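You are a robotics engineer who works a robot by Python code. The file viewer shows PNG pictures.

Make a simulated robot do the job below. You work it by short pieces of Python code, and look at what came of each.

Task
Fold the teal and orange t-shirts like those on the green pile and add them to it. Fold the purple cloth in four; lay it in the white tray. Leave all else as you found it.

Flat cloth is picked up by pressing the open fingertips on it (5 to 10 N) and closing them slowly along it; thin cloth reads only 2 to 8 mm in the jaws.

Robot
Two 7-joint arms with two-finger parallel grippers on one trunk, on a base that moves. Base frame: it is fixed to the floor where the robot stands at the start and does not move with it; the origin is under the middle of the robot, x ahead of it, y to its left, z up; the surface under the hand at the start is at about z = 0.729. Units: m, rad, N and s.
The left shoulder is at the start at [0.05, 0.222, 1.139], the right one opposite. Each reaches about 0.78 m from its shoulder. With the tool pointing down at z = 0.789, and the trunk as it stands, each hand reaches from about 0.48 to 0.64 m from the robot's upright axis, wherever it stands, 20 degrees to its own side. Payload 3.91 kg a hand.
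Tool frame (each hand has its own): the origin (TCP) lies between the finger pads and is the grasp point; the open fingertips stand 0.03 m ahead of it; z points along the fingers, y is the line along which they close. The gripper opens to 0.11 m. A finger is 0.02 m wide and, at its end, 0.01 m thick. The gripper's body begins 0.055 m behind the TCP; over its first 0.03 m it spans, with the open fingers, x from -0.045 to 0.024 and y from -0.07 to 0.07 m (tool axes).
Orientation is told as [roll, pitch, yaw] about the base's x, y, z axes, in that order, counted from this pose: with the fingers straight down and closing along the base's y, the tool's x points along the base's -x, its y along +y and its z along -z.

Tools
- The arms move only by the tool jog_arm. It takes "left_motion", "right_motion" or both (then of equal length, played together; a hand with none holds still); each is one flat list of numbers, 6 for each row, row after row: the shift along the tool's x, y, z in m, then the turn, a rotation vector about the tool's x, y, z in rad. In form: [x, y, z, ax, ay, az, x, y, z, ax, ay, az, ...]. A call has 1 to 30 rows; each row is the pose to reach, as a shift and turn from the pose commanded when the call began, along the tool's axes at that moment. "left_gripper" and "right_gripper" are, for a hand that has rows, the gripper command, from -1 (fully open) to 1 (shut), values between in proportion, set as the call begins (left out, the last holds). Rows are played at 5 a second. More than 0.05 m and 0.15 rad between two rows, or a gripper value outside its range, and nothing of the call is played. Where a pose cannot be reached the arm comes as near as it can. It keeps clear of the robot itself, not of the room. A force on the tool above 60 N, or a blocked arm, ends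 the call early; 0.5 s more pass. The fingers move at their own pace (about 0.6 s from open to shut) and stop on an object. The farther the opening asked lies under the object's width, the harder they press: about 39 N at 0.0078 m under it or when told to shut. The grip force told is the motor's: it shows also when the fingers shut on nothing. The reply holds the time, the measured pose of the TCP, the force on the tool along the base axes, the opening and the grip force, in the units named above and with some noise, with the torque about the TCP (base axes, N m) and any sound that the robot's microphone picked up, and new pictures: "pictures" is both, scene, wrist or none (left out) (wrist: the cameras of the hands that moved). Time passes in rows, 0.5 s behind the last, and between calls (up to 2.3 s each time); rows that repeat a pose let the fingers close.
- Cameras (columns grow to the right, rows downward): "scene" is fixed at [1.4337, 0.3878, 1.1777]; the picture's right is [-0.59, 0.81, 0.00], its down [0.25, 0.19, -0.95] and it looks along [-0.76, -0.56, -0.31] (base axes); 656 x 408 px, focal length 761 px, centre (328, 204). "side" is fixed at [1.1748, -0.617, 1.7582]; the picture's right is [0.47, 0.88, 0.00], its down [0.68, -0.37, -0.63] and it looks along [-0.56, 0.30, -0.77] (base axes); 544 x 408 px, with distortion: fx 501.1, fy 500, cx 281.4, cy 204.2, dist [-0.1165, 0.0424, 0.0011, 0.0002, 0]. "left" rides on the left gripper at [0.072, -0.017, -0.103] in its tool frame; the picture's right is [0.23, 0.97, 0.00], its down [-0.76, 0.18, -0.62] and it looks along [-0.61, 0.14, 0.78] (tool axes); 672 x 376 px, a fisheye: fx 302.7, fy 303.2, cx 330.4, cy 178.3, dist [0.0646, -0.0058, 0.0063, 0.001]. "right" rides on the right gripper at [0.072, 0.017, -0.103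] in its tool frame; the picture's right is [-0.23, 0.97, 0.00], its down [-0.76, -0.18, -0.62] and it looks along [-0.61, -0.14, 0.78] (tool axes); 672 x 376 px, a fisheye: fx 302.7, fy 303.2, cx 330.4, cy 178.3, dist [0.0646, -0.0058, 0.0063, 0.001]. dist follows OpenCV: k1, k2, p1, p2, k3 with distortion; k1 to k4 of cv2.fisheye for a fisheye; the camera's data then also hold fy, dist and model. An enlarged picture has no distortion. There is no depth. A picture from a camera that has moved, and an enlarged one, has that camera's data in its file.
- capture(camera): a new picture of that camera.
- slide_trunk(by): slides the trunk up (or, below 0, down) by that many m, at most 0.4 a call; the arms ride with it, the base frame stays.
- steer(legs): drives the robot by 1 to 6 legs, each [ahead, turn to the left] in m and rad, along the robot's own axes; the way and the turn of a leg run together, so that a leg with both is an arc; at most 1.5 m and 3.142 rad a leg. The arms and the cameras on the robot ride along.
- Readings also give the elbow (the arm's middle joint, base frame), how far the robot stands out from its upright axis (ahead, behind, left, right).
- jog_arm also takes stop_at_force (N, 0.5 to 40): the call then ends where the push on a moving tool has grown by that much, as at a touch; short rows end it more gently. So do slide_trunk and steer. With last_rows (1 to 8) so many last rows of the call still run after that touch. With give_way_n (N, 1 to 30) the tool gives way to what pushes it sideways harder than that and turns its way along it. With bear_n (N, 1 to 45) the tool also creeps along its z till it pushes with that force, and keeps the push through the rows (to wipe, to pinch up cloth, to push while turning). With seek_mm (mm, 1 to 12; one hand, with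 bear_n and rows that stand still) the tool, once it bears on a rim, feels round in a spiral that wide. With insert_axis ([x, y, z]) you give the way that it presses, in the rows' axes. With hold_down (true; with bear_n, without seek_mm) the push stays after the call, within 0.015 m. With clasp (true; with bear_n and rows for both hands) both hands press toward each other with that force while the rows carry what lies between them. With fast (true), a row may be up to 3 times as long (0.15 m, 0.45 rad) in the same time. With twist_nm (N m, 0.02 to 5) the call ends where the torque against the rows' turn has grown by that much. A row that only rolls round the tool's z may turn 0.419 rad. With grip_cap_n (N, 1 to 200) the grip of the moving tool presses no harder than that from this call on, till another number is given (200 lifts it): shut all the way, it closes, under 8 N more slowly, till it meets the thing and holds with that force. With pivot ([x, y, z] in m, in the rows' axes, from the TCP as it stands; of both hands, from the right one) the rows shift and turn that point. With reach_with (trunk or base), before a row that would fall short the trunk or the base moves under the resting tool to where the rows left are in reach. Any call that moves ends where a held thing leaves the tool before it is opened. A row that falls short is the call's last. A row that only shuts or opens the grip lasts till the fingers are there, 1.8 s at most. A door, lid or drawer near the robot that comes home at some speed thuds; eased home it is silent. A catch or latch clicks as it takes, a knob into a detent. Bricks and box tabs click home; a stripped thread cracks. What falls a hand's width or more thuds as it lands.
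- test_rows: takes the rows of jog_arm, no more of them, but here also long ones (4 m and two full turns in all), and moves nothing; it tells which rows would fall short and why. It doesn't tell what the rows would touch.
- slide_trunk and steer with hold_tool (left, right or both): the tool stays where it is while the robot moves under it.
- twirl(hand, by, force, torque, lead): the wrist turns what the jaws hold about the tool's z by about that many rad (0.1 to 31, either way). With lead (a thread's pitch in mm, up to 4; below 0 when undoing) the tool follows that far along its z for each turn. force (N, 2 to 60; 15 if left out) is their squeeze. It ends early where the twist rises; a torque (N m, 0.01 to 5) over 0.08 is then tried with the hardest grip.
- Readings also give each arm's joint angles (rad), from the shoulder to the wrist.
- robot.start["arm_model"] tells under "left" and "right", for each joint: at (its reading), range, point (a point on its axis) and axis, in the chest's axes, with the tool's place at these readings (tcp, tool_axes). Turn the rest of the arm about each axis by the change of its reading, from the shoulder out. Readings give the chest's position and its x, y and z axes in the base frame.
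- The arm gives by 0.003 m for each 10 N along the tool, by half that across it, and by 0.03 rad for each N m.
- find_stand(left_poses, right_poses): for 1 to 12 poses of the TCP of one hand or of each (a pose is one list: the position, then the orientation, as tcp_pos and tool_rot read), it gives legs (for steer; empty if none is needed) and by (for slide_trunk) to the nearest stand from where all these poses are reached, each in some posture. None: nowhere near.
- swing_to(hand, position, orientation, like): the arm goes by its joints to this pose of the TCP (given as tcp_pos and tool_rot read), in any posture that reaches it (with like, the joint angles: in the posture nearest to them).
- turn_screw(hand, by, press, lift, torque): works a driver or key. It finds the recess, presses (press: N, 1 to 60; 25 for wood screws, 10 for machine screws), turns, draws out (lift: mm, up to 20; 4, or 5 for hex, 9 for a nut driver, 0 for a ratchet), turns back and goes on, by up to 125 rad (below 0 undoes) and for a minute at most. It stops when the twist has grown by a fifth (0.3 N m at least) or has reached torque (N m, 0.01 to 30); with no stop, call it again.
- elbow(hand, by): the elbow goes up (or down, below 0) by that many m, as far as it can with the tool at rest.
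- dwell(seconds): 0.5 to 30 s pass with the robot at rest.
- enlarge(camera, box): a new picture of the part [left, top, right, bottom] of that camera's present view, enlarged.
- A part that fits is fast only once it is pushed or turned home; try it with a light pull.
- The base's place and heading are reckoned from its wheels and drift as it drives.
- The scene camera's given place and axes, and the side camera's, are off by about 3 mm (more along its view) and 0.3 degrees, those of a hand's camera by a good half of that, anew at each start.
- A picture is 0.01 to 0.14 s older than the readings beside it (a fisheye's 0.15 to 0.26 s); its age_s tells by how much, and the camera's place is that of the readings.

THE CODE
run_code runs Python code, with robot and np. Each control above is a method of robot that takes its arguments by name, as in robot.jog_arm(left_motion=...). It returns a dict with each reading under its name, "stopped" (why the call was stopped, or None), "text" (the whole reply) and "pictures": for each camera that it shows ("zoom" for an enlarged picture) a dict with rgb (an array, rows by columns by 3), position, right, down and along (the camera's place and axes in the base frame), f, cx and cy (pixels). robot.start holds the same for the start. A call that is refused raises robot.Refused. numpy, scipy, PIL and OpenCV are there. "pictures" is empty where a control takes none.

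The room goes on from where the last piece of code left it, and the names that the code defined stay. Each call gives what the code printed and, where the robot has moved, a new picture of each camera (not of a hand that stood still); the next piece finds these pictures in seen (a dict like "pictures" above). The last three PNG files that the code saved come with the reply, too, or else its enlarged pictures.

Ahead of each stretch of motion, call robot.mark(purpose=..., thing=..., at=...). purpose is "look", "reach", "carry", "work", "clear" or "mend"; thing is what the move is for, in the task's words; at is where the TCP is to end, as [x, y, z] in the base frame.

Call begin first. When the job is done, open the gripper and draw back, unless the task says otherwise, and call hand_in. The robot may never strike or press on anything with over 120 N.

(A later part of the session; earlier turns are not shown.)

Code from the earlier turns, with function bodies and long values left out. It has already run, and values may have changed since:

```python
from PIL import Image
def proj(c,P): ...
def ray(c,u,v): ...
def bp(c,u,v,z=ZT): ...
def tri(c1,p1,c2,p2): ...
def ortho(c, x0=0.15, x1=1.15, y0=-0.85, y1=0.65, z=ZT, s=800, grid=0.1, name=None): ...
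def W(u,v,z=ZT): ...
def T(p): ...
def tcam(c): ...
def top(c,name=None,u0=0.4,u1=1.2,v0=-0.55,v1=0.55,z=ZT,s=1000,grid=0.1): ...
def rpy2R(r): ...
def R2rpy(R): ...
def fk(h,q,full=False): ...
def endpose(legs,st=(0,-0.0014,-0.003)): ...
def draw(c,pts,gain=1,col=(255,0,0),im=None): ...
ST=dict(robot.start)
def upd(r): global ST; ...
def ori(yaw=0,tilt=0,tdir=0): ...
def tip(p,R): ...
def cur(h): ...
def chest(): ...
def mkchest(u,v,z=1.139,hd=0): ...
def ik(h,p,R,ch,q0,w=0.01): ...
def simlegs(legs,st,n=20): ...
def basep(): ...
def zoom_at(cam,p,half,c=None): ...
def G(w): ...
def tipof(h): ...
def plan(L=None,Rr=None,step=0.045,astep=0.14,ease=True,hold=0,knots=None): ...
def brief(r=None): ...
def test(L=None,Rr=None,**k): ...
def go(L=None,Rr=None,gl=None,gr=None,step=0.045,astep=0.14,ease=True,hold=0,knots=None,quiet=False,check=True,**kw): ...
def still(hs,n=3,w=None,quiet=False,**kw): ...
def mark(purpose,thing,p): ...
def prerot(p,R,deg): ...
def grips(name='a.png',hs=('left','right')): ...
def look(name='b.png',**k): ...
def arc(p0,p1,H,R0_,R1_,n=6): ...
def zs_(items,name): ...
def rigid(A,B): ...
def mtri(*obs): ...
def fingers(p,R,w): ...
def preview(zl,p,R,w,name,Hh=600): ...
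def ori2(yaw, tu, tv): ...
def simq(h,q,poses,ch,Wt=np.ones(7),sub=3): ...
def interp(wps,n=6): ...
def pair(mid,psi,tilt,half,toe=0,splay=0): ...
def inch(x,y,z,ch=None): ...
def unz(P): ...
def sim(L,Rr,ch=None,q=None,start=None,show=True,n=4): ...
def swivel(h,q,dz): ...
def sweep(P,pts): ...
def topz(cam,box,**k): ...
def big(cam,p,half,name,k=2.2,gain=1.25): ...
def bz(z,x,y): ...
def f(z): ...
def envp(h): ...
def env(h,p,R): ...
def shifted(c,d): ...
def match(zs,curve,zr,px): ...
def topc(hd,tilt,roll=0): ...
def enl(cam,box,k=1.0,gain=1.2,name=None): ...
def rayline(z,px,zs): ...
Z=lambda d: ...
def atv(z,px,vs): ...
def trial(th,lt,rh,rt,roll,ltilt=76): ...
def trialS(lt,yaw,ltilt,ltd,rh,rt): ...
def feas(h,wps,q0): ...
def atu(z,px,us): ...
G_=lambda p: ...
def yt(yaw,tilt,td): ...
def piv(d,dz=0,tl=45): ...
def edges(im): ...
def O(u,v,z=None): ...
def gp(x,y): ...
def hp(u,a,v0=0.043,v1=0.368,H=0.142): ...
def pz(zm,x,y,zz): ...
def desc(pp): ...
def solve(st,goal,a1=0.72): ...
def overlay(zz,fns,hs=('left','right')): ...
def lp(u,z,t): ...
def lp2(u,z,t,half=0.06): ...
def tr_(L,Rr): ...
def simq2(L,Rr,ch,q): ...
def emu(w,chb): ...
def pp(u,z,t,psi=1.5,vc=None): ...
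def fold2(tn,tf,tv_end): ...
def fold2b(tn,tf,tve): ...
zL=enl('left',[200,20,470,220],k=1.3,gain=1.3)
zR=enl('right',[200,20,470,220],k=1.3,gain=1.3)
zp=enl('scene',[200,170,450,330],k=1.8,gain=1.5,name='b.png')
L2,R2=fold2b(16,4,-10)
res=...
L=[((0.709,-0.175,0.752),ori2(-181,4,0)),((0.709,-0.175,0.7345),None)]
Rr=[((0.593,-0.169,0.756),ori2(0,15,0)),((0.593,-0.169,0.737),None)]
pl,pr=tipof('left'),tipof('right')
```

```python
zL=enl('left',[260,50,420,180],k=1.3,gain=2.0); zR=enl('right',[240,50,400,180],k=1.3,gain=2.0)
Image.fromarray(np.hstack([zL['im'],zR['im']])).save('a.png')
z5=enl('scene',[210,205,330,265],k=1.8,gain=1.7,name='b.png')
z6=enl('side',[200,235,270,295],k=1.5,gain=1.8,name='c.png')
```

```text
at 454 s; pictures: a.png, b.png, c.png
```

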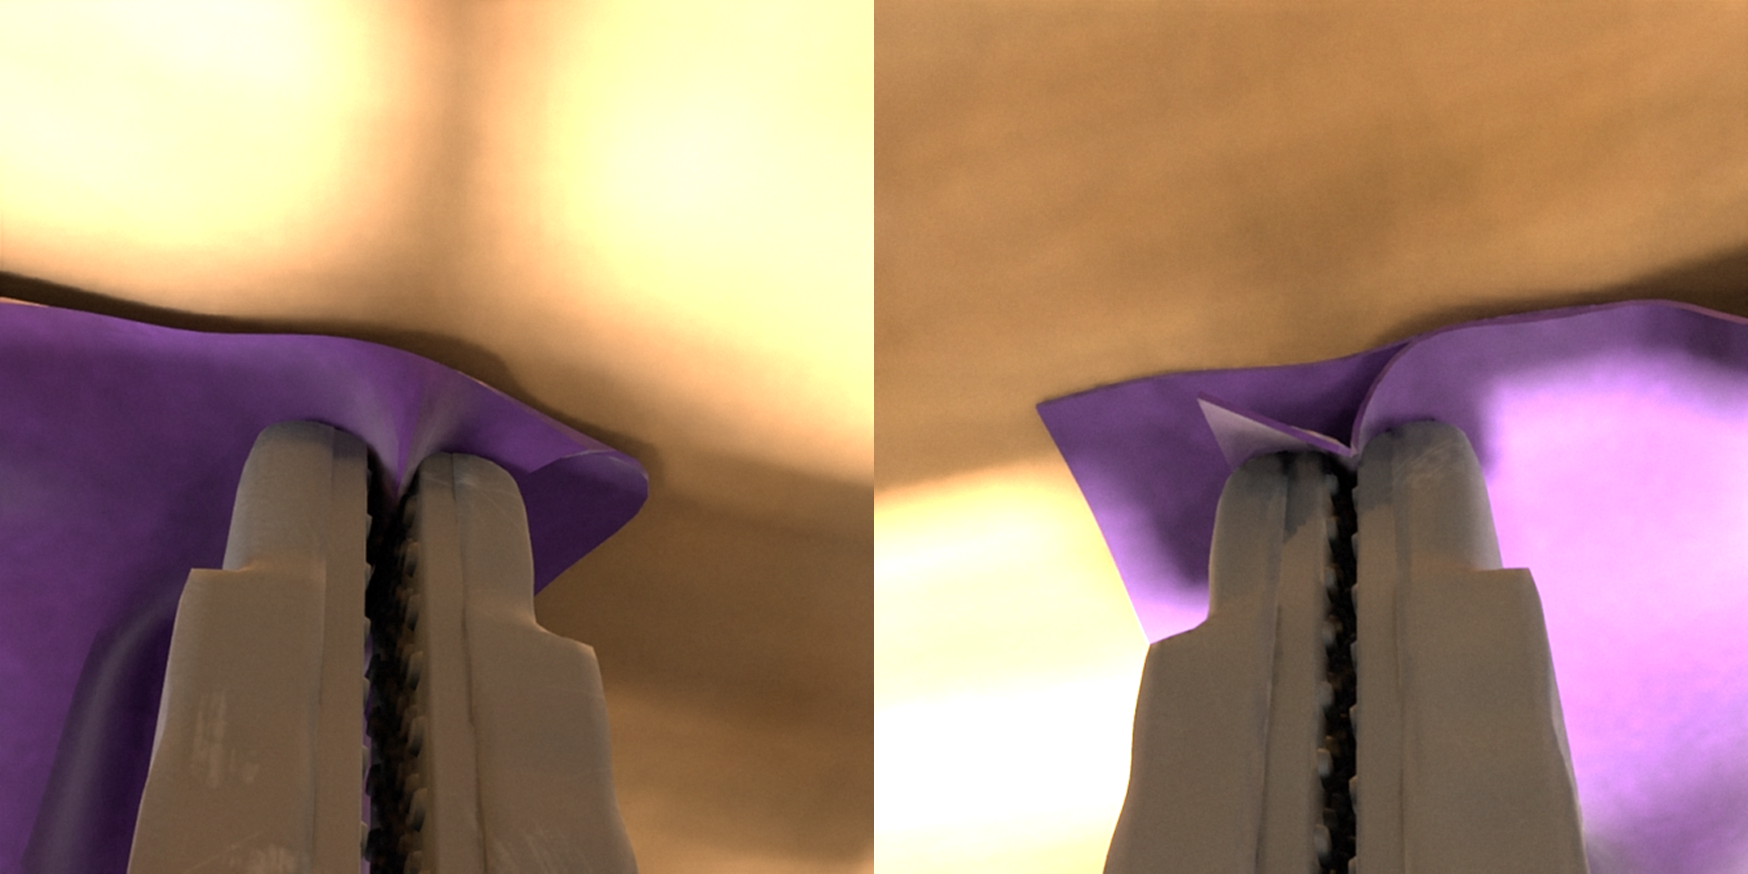

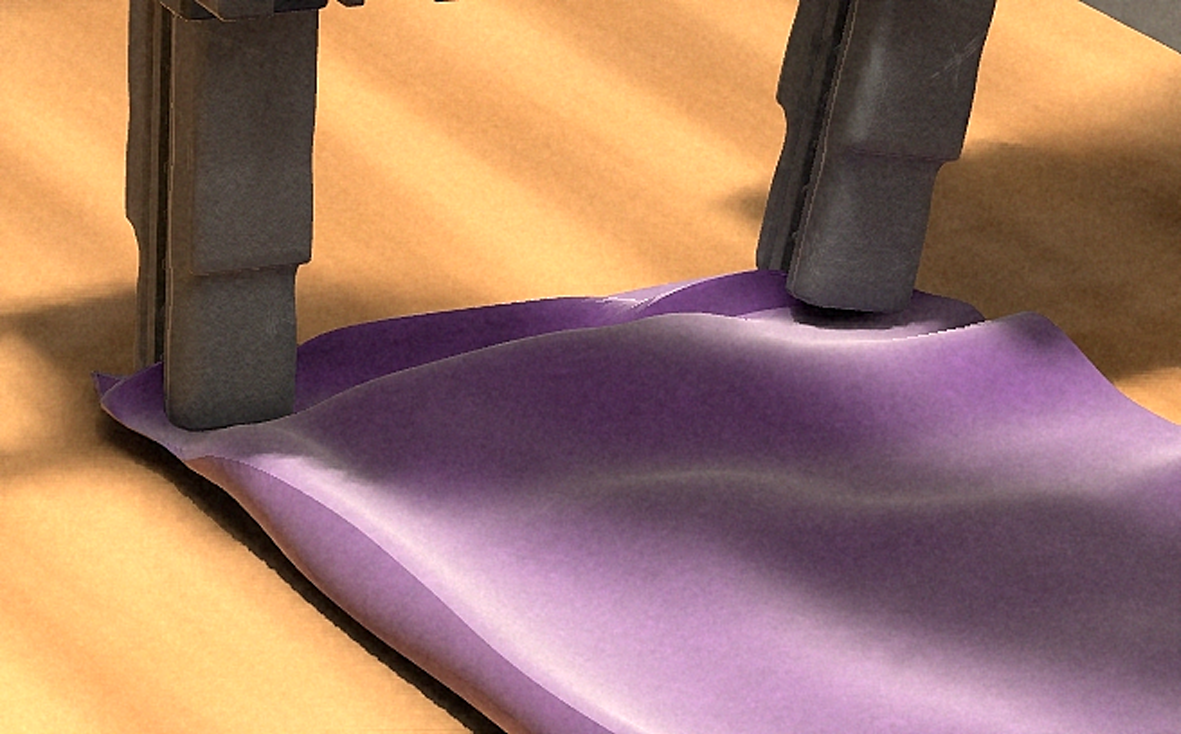

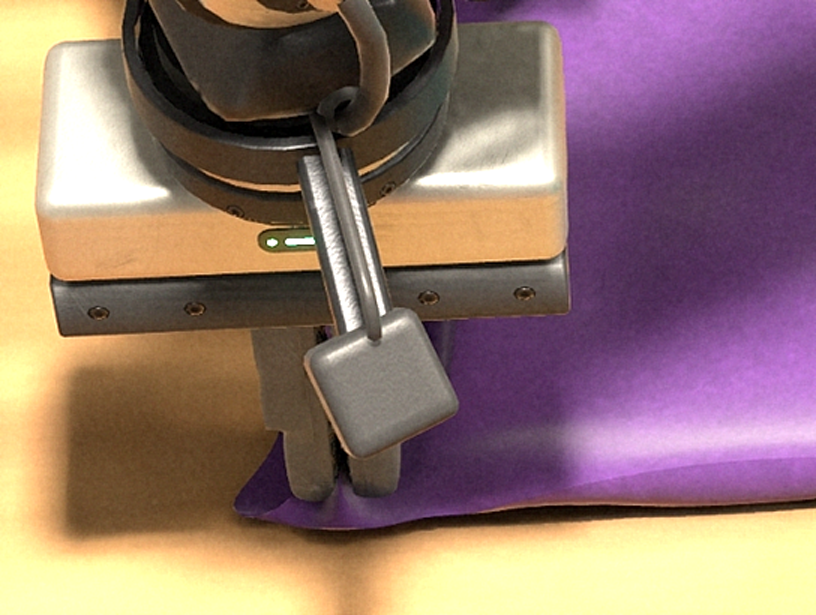

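```python
for p in [(163,405),(275,640),(460,360)]: print('R',p,pz(zR,*p,0.7305))
for p in [(645,485),(535,595)]: print('L',p,pz(zL,*p,0.732))
zp=enl('scene',[200,170,450,330],k=1.8,gain=1.5,name='b.png')
```

```text
R (163, 405) [ 0.577 -0.182  0.73 ]
R (275, 640) [ 0.61  -0.183  0.73 ]
R (460, 360) [ 0.579 -0.155  0.73 ]
L (645, 485) [ 0.716 -0.188  0.732]
L (535, 595) [ 0.702 -0.181  0.732]
at 454 s; pictures: b.png
```

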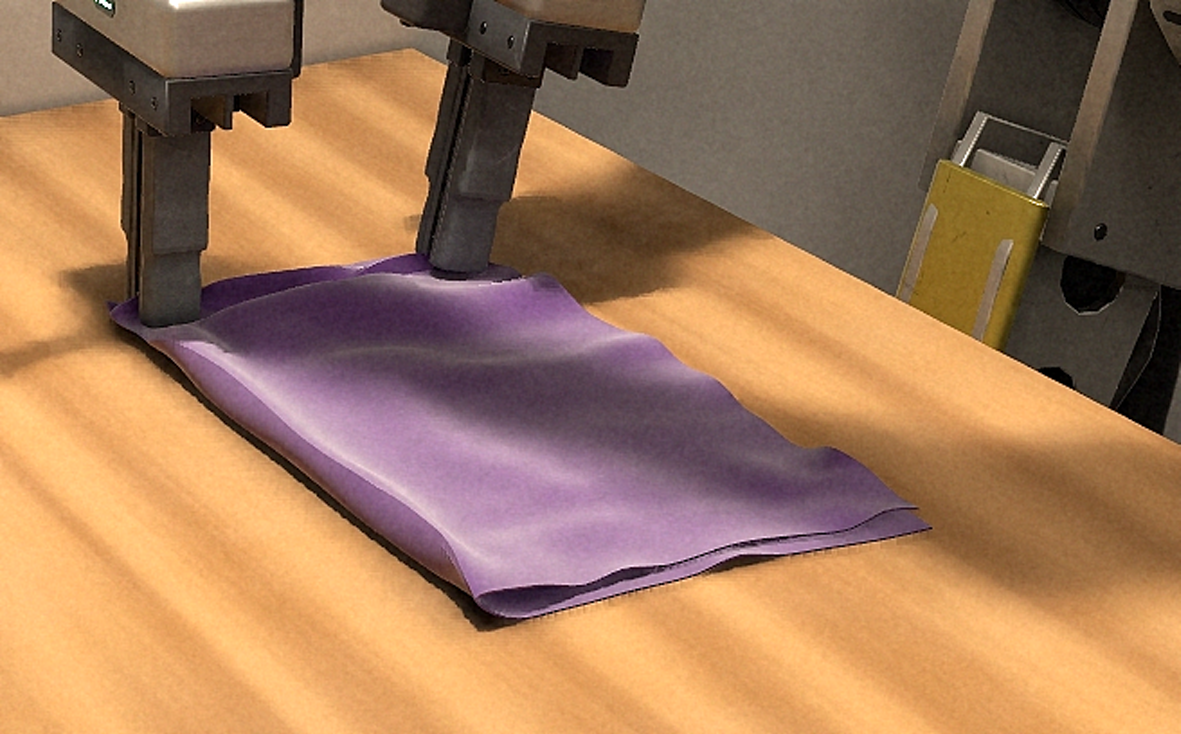

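```python
mark('mend','purple cloth',(0.594,-0.158,0.734))
pr=tipof('right')
r=go(None,[(pr+[-0.001,0,0.006],None)],ease=False,quiet=True)
r=go(None,[((0.594,-0.158,0.748),ori2(0,15,1.5))],gr=0.036,ease=False,hold=2,step=0.005)
zR=enl('right',[240,50,400,180],k=1.3,gain=1.8,name='a.png')
z5=enl('scene',[210,205,330,265],k=1.8,gain=1.7,name='b.png')
```

```text
left tip [ 0.708 -0.165  0.731] w 0.0025 F [-1.7  1.1  8.1] elb [0.57  0.083 1.035] q [ 1.01 -0.24 -1.62  0.88  1.02 -1.27 -1.97]
right tip [ 0.593 -0.158  0.748] w 0.0357 F [-1.3 -1.2 -1.4] elb [ 0.301 -0.315  0.895] q [-0.21  0.15 -0.51  2.12 -0.09 -1.64  0.55]
t 455.4 chest [ 0.285 -0.057  1.188] hd 2.0
  >> ["right joints allow a turn about the tool's z of: [0.0, -5.236]"]
at 455 s; pictures: scene, right, side, a.png, b.png
```

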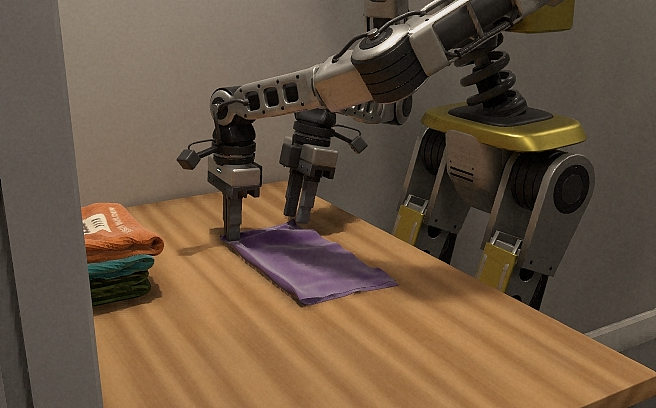

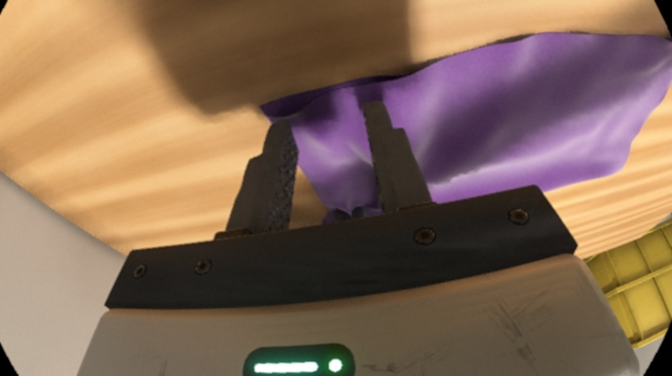

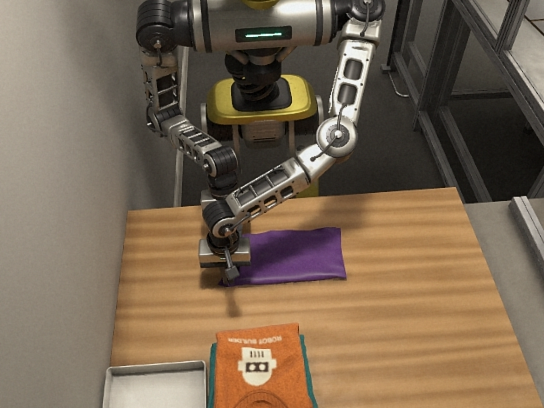

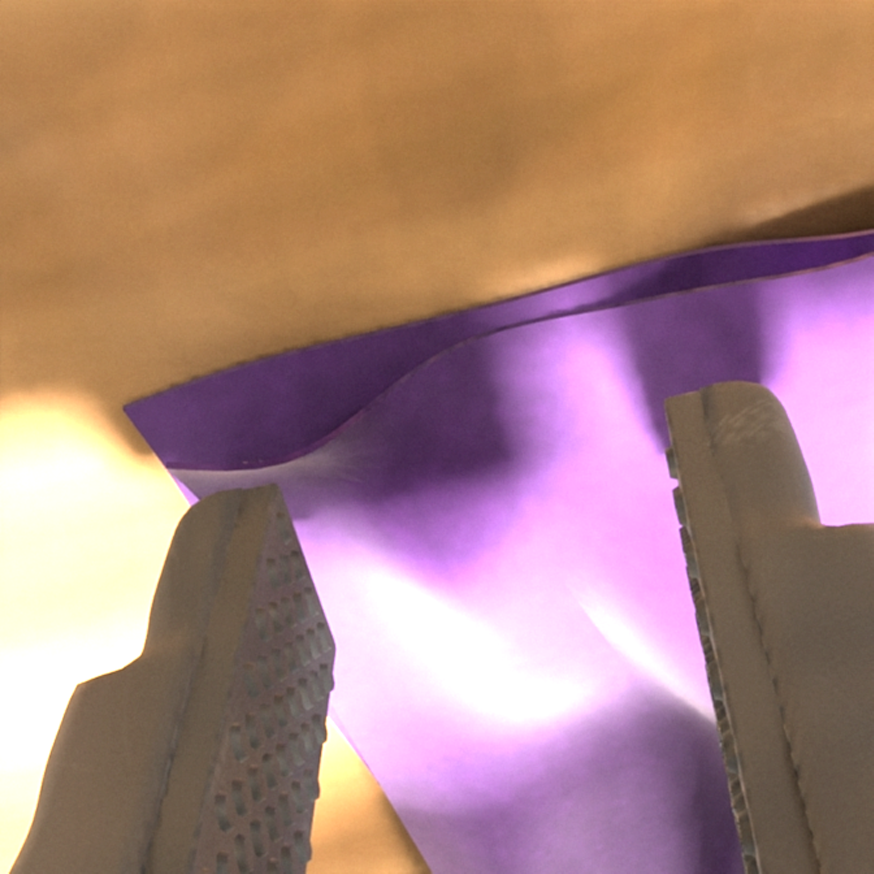

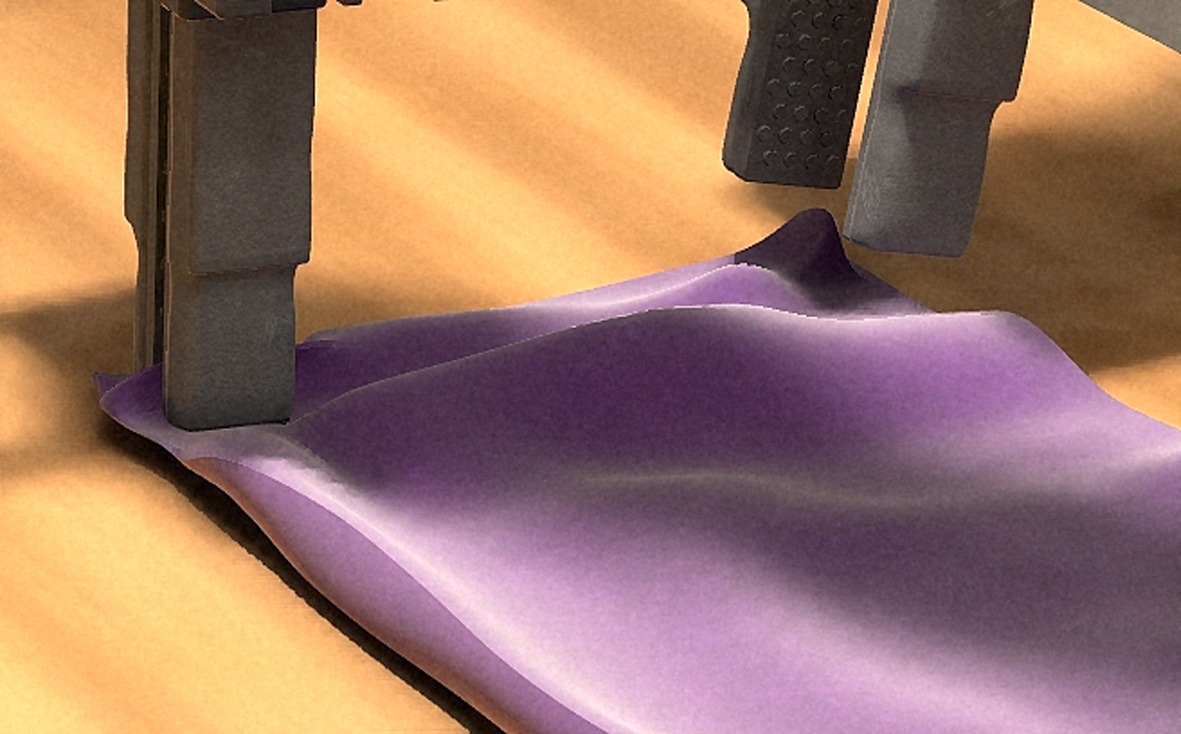

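```python
for p in [(124,408),(196,500),(340,730),(430,873),(400,330)]: print('R',p,pz(zR,*p,0.7305))
print(mtri(bz(zR,170,470),bz(z5,820,210)))
for tu in (3,6,9):
    Rr=[((0.590,-0.169,0.735),ori2(0,tu,1.8))]
    test(None,Rr); sim(None,Rr)
print(fingers((0.590,-0.169,0.735),ori2(0,4,1.8),0.046).round(4))
print(T(ST['right_ft_torque']))
```

```text
R (124, 408) [ 0.583 -0.192  0.73 ]
R (196, 500) [ 0.596 -0.19   0.73 ]
R (340, 730) [ 0.639 -0.187  0.73 ]
R (430, 873) [ 0.675 -0.184  0.73 ]
R (400, 330) [ 0.581 -0.163  0.73 ]
(array([ 0.585, -0.188,  0.74 ]), [0.0004, 0.0004])
{'right': 3} every row is in reach
right elbow v -0.313..-0.306 zmin 0.891 err 0.0000 0.000 end q [-0.11  0.12 -0.42  2.01  0.07 -1.8   0.49] elb [ 0.329 -0.306  0.891]
{'right': 3} every row is in reach
right elbow v -0.314..-0.311 zmin 0.892 err 0.0000 0.000 end q [-0.14  0.14 -0.44  2.04  0.04 -1.75  0.5 ] elb [ 0.319 -0.311  0.892]
{'right': 2} every row is in reach
right elbow v -0.316..-0.315 zmin 0.894 err 0.0000 0.000 end q [-0.17  0.15 -0.45  2.07  0.01 -1.69  0.51] elb [ 0.31  -0.316  0.894]
[[[ 0.6   -0.192  0.735]
  [ 0.58  -0.192  0.734]
  [ 0.58  -0.202  0.733]
  [ 0.6   -0.202  0.735]]

 [[ 0.6   -0.146  0.736]
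  [ 0.58  -0.146  0.735]
  [ 0.58  -0.136  0.735]
  [ 0.6   -0.136  0.737]]]
[ 0.053 -0.151  0.11 ]
at 455 s; pictures: scene, side
```

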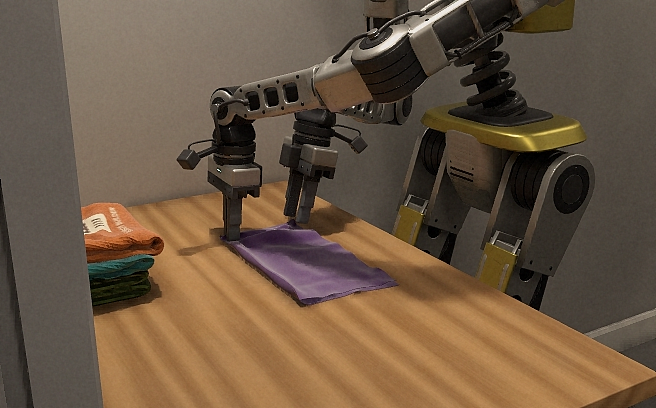

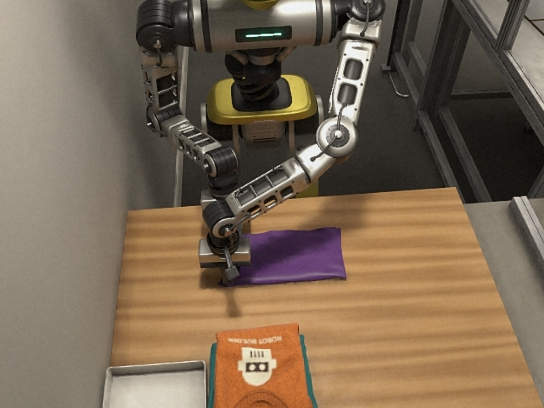

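```python
Rq=ori2(4,4,1.7)
Rr=[((0.595,-0.175,0.748),ori2(3,6,1.7)),((0.596,-0.177,0.734),Rq)]
r=go(None,Rr,gr=0.05,step=0.012,astep=0.08)
r=still(('right',),n=4,bear_n=9); print(T(ST['right_ft_torque']))
zR=enl('right',[220,30,420,200],k=1.3,gain=1.8,name='a.png')
z5=enl('scene',[210,205,330,265],k=1.8,gain=1.7,name='b.png')
```

```text
left tip [ 0.708 -0.165  0.731] w 0.0025 F [-1.8  1.1  8.3] elb [0.57  0.083 1.035] q [ 1.01 -0.24 -1.62  0.88  1.02 -1.27 -1.97]
right tip [ 0.596 -0.177  0.735] w 0.0496 F [-1.5 -1.1 -1.6] elb [ 0.333 -0.317  0.892] q [-0.1   0.16 -0.42  2.01  0.11 -1.78  0.43]
t 456.7 chest [ 0.285 -0.057  1.188] hd 2.0
  >> ["right joints allow a turn about the tool's z of: [0.349, -2.967]"]
left tip [ 0.708 -0.165  0.731] w 0.0025 F [-0.7  1.1  8.4] elb [0.57  0.083 1.035] q [ 1.01 -0.24 -1.62  0.88  1.02 -1.27 -1.97]
right tip [ 0.596 -0.176  0.731] w 0.0496 F [-3.9 -0.8 11. ] elb [ 0.333 -0.317  0.892] q [-0.1   0.16 -0.42  2.    0.11 -1.77  0.43]
t 457.7 chest [ 0.284 -0.057  1.188] hd 2.0
  >> ["right joints allow a turn about the tool's z of: [0.349, -3.142]"]
[ 0.191 -0.094 -0.03 ]
at 458 s; pictures: scene, right, side, a.png, b.png
```

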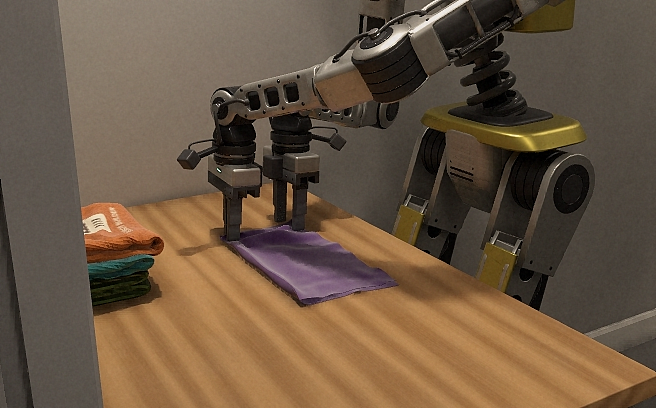

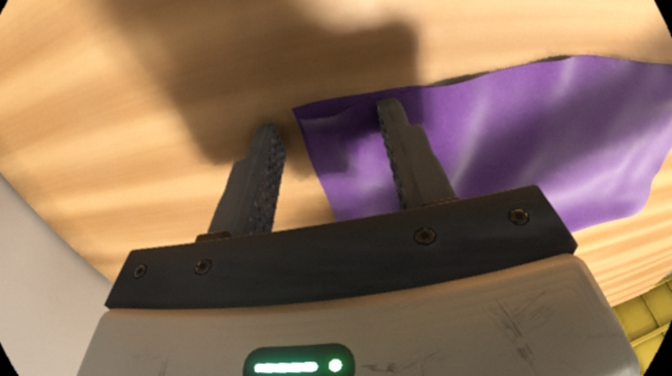

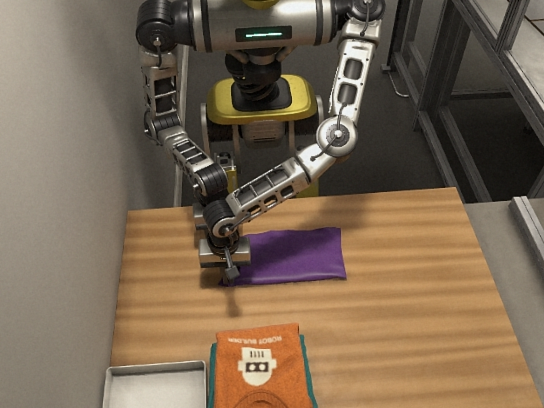

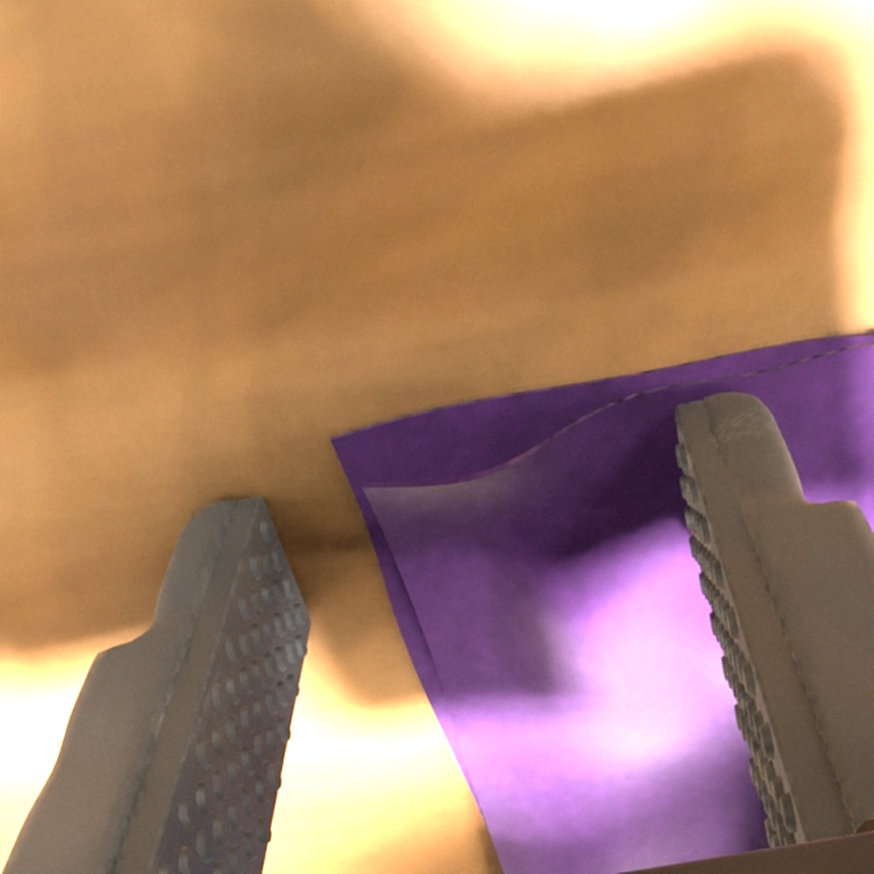

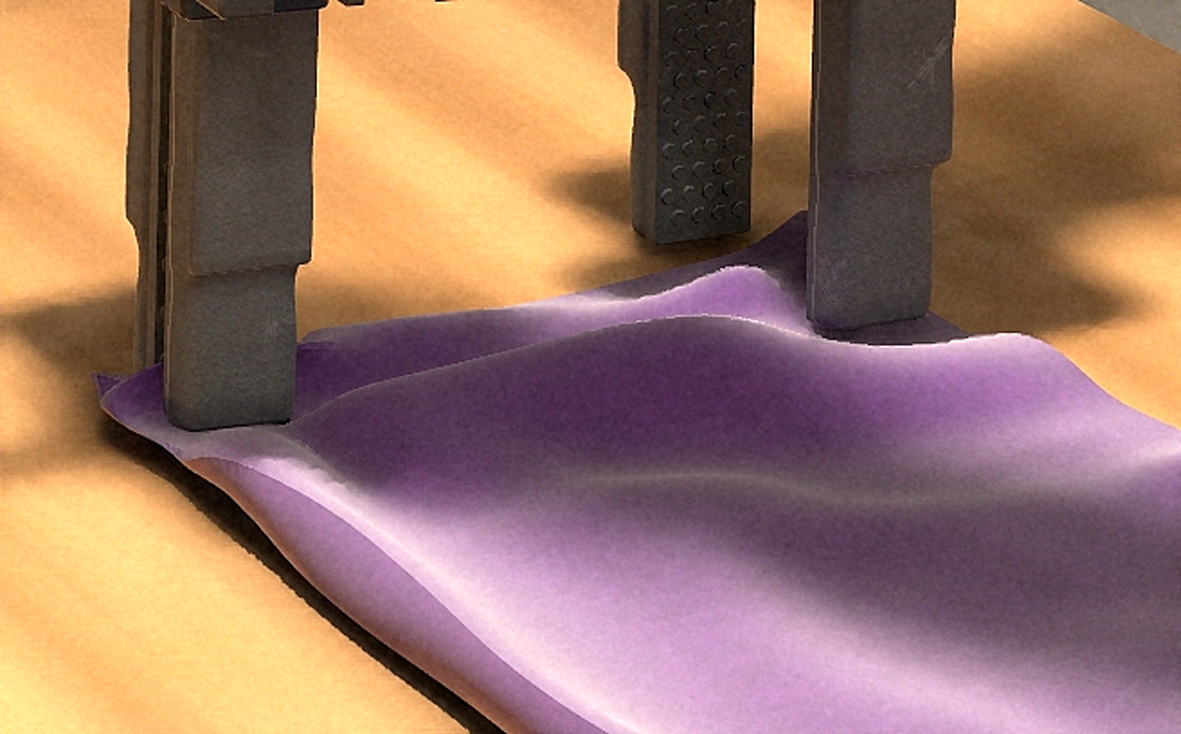

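```python
pr=tipof('right')
r=go(None,[(pr+[-0.0005,0.008,0],ori2(4,4,2.8))],gr=0.026,step=0.005,ease=False,hold=1,bear_n=9)
print(T(ST['right_ft_torque']))
zR=enl('right',[240,50,400,180],k=1.3,gain=1.8,name='a.png')
```

```text
left tip [ 0.708 -0.165  0.731] w 0.0025 F [-1.2  1.5  8. ] elb [0.57  0.083 1.035] q [ 1.01 -0.24 -1.62  0.88  1.02 -1.27 -1.97]
right tip [ 0.596 -0.169  0.731] w 0.0245 F [-1.9 -3.1  7.4] elb [ 0.331 -0.315  0.892] q [-0.1   0.15 -0.43  2.    0.1  -1.75  0.43]
t 458.5 chest [ 0.284 -0.057  1.188] hd 2.0
  >> ["right joints allow a turn about the tool's z of: [0.349, -3.142]"]
[ 0.207 -0.184  0.   ]
at 459 s; pictures: scene, right, side, a.png
```

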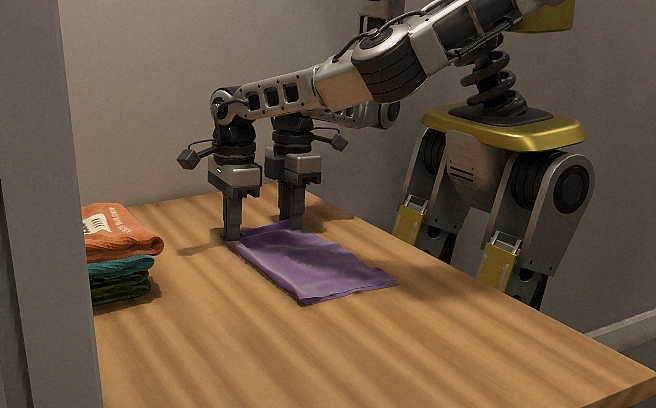

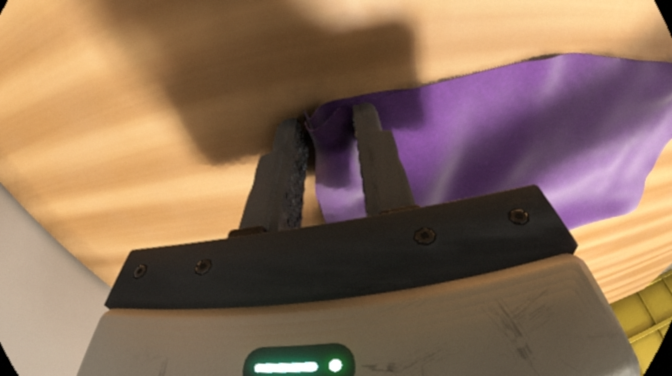

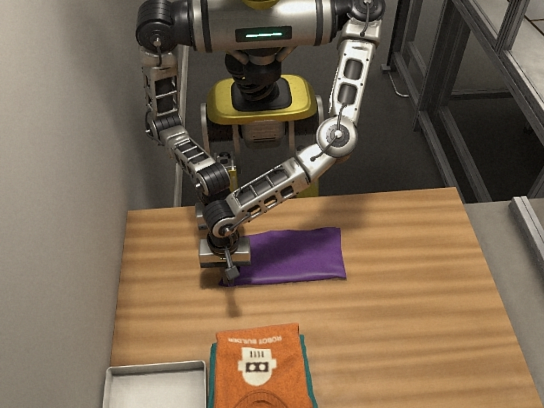

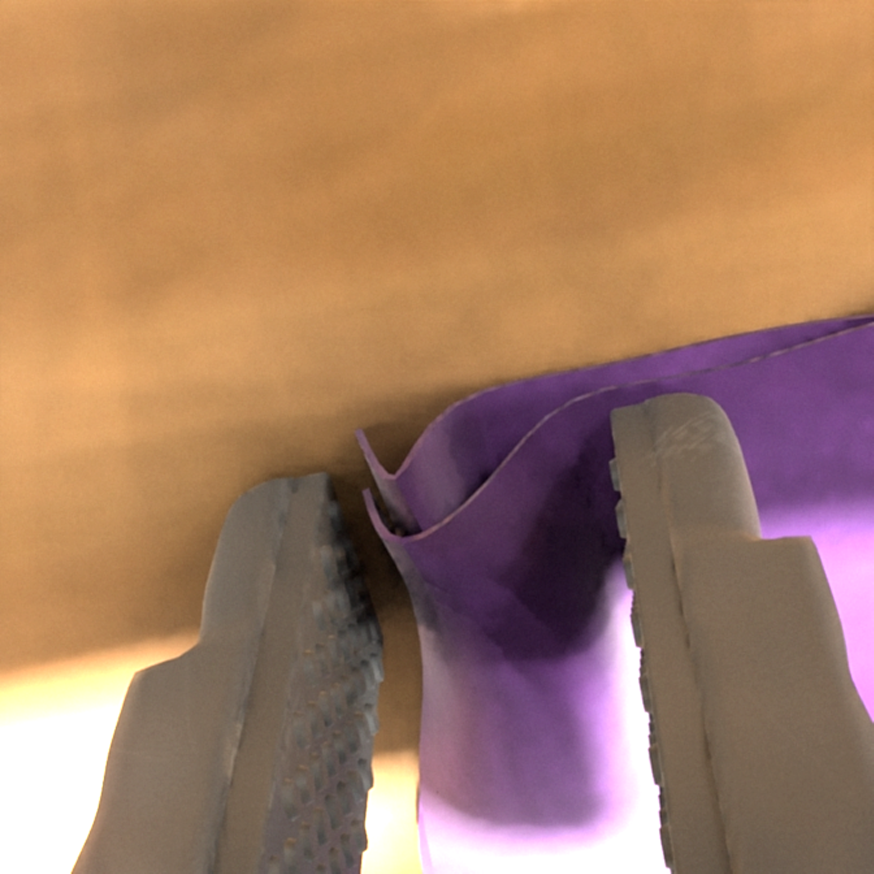

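```python
pr=tipof('right')
r=go(None,[(pr+[-0.0005,0.007,0],ori2(4,4,3.5))],gr=0,step=0.004,ease=False,hold=2,bear_n=8,grip_cap_n=35)
zR=enl('right',[240,50,400,180],k=1.3,gain=1.8,name='a.png')
zp=enl('scene',[200,170,450,330],k=1.8,gain=1.5,name='b.png')
c=look('c.png',u0=0.45,u1=0.9,v0=-0.3,v1=0.2,s=1800,grid=0.05)
```

```text
left tip [ 0.708 -0.164  0.731] w 0.0025 F [-1.1  1.2  8. ] elb [0.57  0.083 1.035] q [ 1.01 -0.24 -1.62  0.88  1.02 -1.27 -1.97]
right tip [ 0.596 -0.162  0.732] w 0.0025 F [-0.5 -3.6  7.6] elb [ 0.332 -0.31   0.891] q [-0.1   0.13 -0.43  1.99  0.1  -1.75  0.44]
t 459.5 chest [ 0.284 -0.057  1.188] hd 2.0
  >> ["right joints allow a turn about the tool's z of: [0.349, -3.142]"]
at 460 s; pictures: scene, right, side, a.png, b.png, c.png
```

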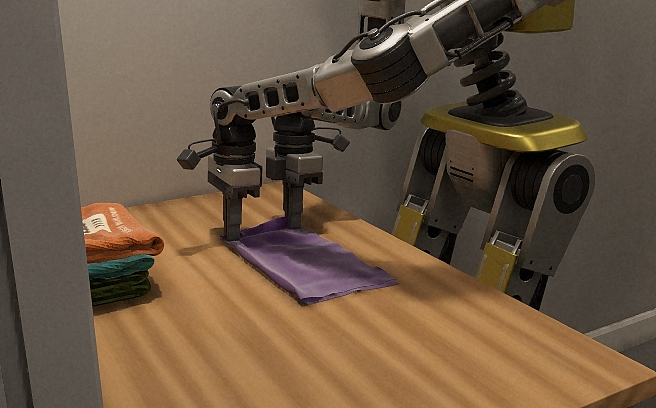

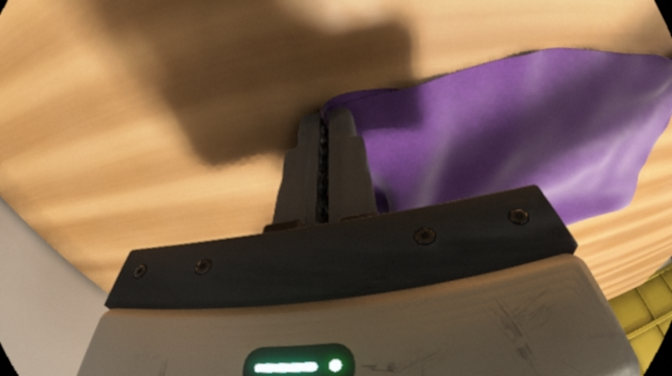

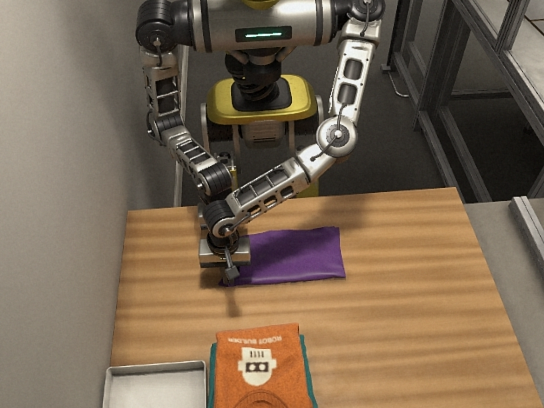

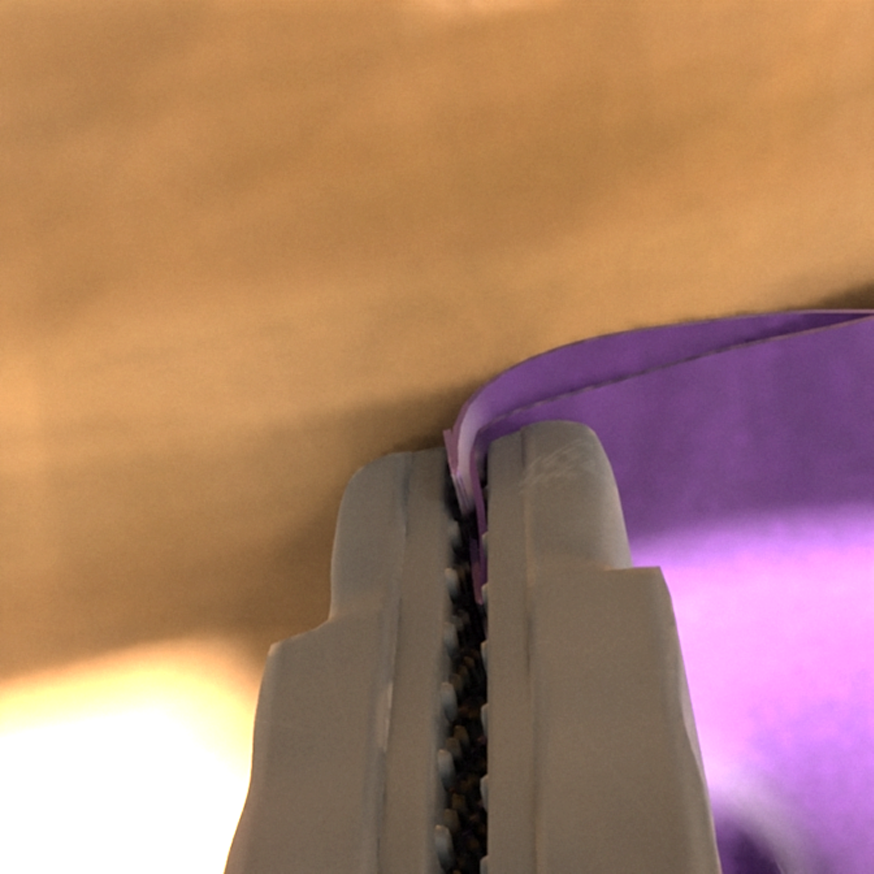

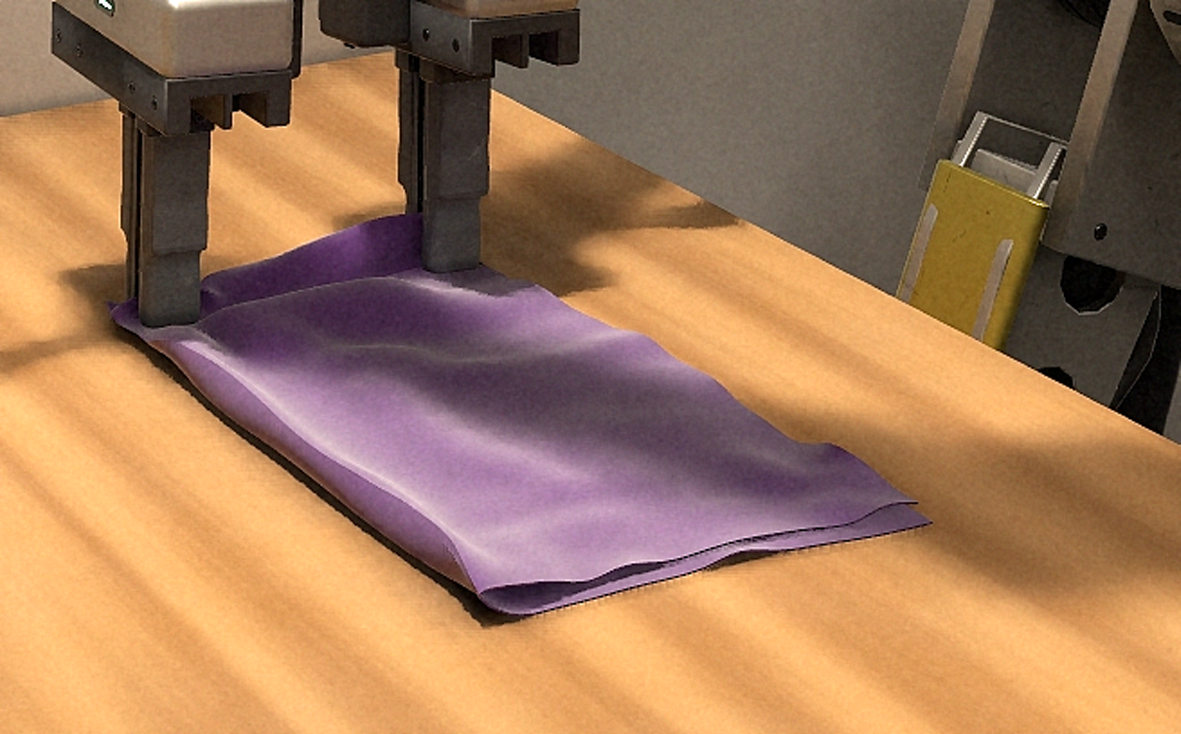

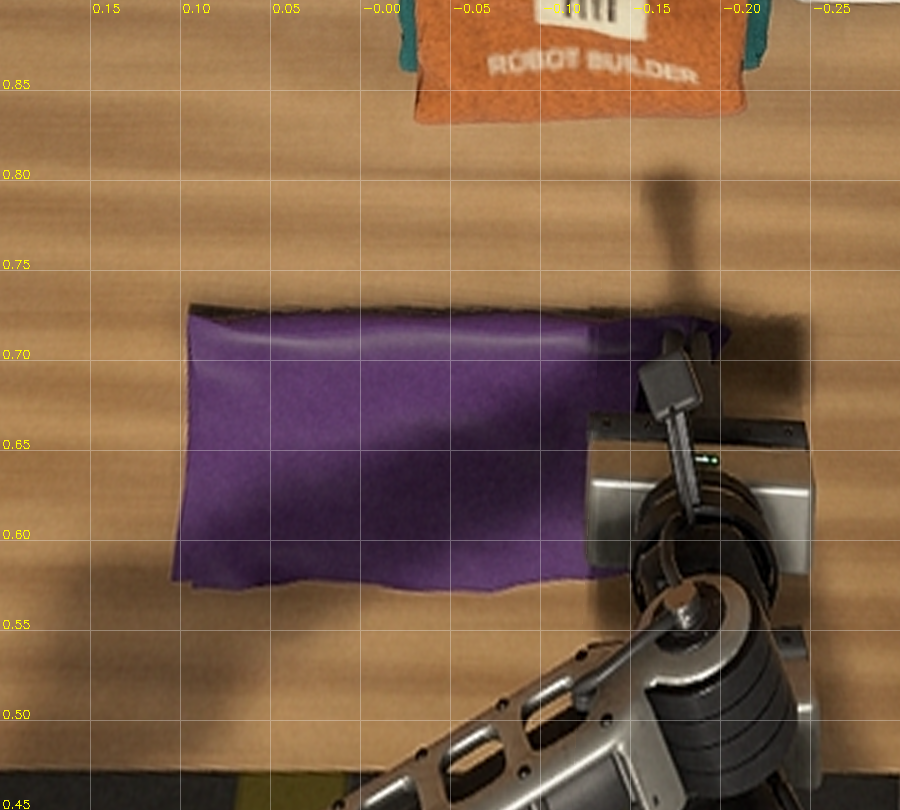

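```python
def f2(v,z,tn,tv,tf=4): return ((0.707,v-0.003,z),ori2(-180,tf,tv)),((0.596,v+0.002,z+0.001),ori2(3,tn,tv))
S=[f2(-0.155,0.755,8,0),f2(-0.12,0.798,15,-5),f2(-0.05,0.818,20,-12),f2(0.015,0.797,19,-16),f2(0.048,0.765,17,-17),f2(0.063,0.742,16,-17)]
L=[a[0] for a in S];Rr=[a[1] for a in S]; res=None
for i in range(len(S)): res=sim(L[i:i+1],Rr[i:i+1],q=res)
test(L,Rr,step=0.022)
```

```text
left elbow v 0.088..0.099 zmin 1.038 err 0.0000 0.000 end q [ 1.05 -0.19 -1.61  1.    1.03 -1.34 -1.91] elb [0.579 0.099 1.043]
right elbow v -0.308..-0.302 zmin 0.891 err 0.0000 0.000 end q [-0.09  0.11 -0.51  2.07 -0.02 -1.81  0.5 ] elb [ 0.333 -0.302  0.891]
left elbow v 0.117..0.165 zmin 1.045 err 0.0000 0.000 end q [ 1.1   0.03 -1.54  1.33  1.07 -1.37 -1.85] elb [0.593 0.165 1.053]
right elbow v -0.296..-0.277 zmin 0.889 err 0.0000 0.000 end q [-0.04  0.04 -0.71  2.13 -0.24 -1.93  0.57] elb [ 0.346 -0.277  0.889]
left elbow v 0.189..0.257 zmin 1.053 err 0.0000 0.000 end q [ 1.08  0.35 -1.47  1.62  1.12 -1.3  -1.91] elb [0.578 0.257 1.055]
right elbow v -0.263..-0.219 zmin 0.890 err 0.0000 0.000 end q [ 0.07 -0.14 -0.94  1.93 -0.48 -2.01  0.67] elb [ 0.372 -0.219  0.897]
left elbow v 0.273..0.317 zmin 1.052 err 0.0000 0.000 end q [ 1.02  0.57 -1.45  1.7   1.16 -1.17 -2.06] elb [0.545 0.317 1.052]
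right elbow v -0.206..-0.165 zmin 0.900 err 0.0000 0.000 end q [ 0.13 -0.33 -1.    1.59 -0.53 -1.96  0.77] elb [ 0.385 -0.165  0.915]
left elbow v 0.322..0.336 zmin 1.045 err 0.0000 0.000 end q [ 0.96  0.64 -1.46  1.65  1.17 -1.07 -2.17] elb [0.527 0.336 1.045]
right elbow v -0.158..-0.144 zmin 0.918 err 0.0000 0.000 end q [ 0.21 -0.4  -1.03  1.33 -0.44 -1.88  0.9 ] elb [ 0.403 -0.144  0.928]
left elbow v 0.337..0.339 zmin 1.039 err 0.0000 0.000 end q [ 0.92  0.66 -1.47  1.6   1.17 -1.02 -2.23] elb [0.52  0.339 1.039]
right elbow v -0.143..-0.142 zmin 0.930 err 0.0000 0.000 end q [ 0.32 -0.4  -1.13  1.17 -0.25 -1.83  1.04] elb [ 0.43  -0.142  0.937]
{'left': 15, 'right': 15} every row is in reach
at 460 s; pictures: scene, side
```

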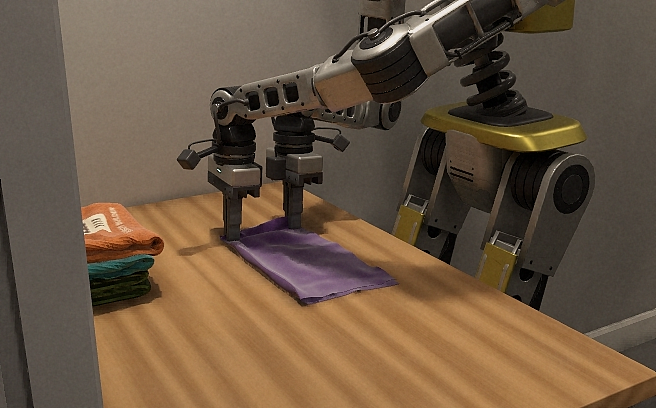

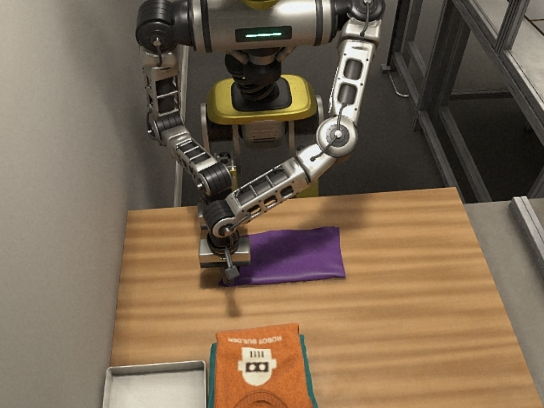

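```python
mark('work','purple cloth',(0.65,0.063,0.742))
S=[f2(-0.155,0.755,9,0),f2(-0.12,0.796,18,-2),f2(-0.05,0.815,23,-7),f2(0.012,0.797,21,-13),f2(0.045,0.767,18,-17)]
L=[a[0] for a in S];Rr=[a[1] for a in S]
r=go(L,Rr,step=0.022,astep=0.1)
zL=enl('left',[170,10,520,220],k=1.3,gain=1.4); zR=enl('right',[150,10,500,220],k=1.3,gain=1.4)
Image.fromarray(np.hstack([zL['im'],zR['im']])).save('a.png')
zp=enl('scene',[230,200,430,320],k=1.8,gain=1.5,name='b.png')
c=look('c.png',u0=0.45,u1=0.9,v0=-0.3,v1=0.2,s=1800,grid=0.05)
```

```text
left tip [ 0.708 -0.164  0.731] w 0.0025 F [-1.4  3.8  3.5] elb [0.57  0.085 1.035] q [ 1.01 -0.24 -1.62  0.89  1.02 -1.27 -1.97]
right tip [ 0.596 -0.159  0.732] w 0.0025 F [-0.  -1.2 -0.4] elb [ 0.38  -0.375  0.908] q [ 0.07  0.38 -0.68  1.99  0.34 -1.69  0.75]
t 460.8 chest [ 0.285 -0.057  1.188] hd 2.0
  >> ["left joints allow a turn about the tool's z of: [1.047, -4.538]", "right joints allow a turn about the tool's z of: [1.222, -2.967]", 'the right forearm leant on something, up to 30 N', 'stopped in row 1 (right hand): the arm was blocked (forearm on something outside); the commanded pose is now the measured one']
at 461 s; pictures: scene, right, side, a.png, b.png, c.png
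```

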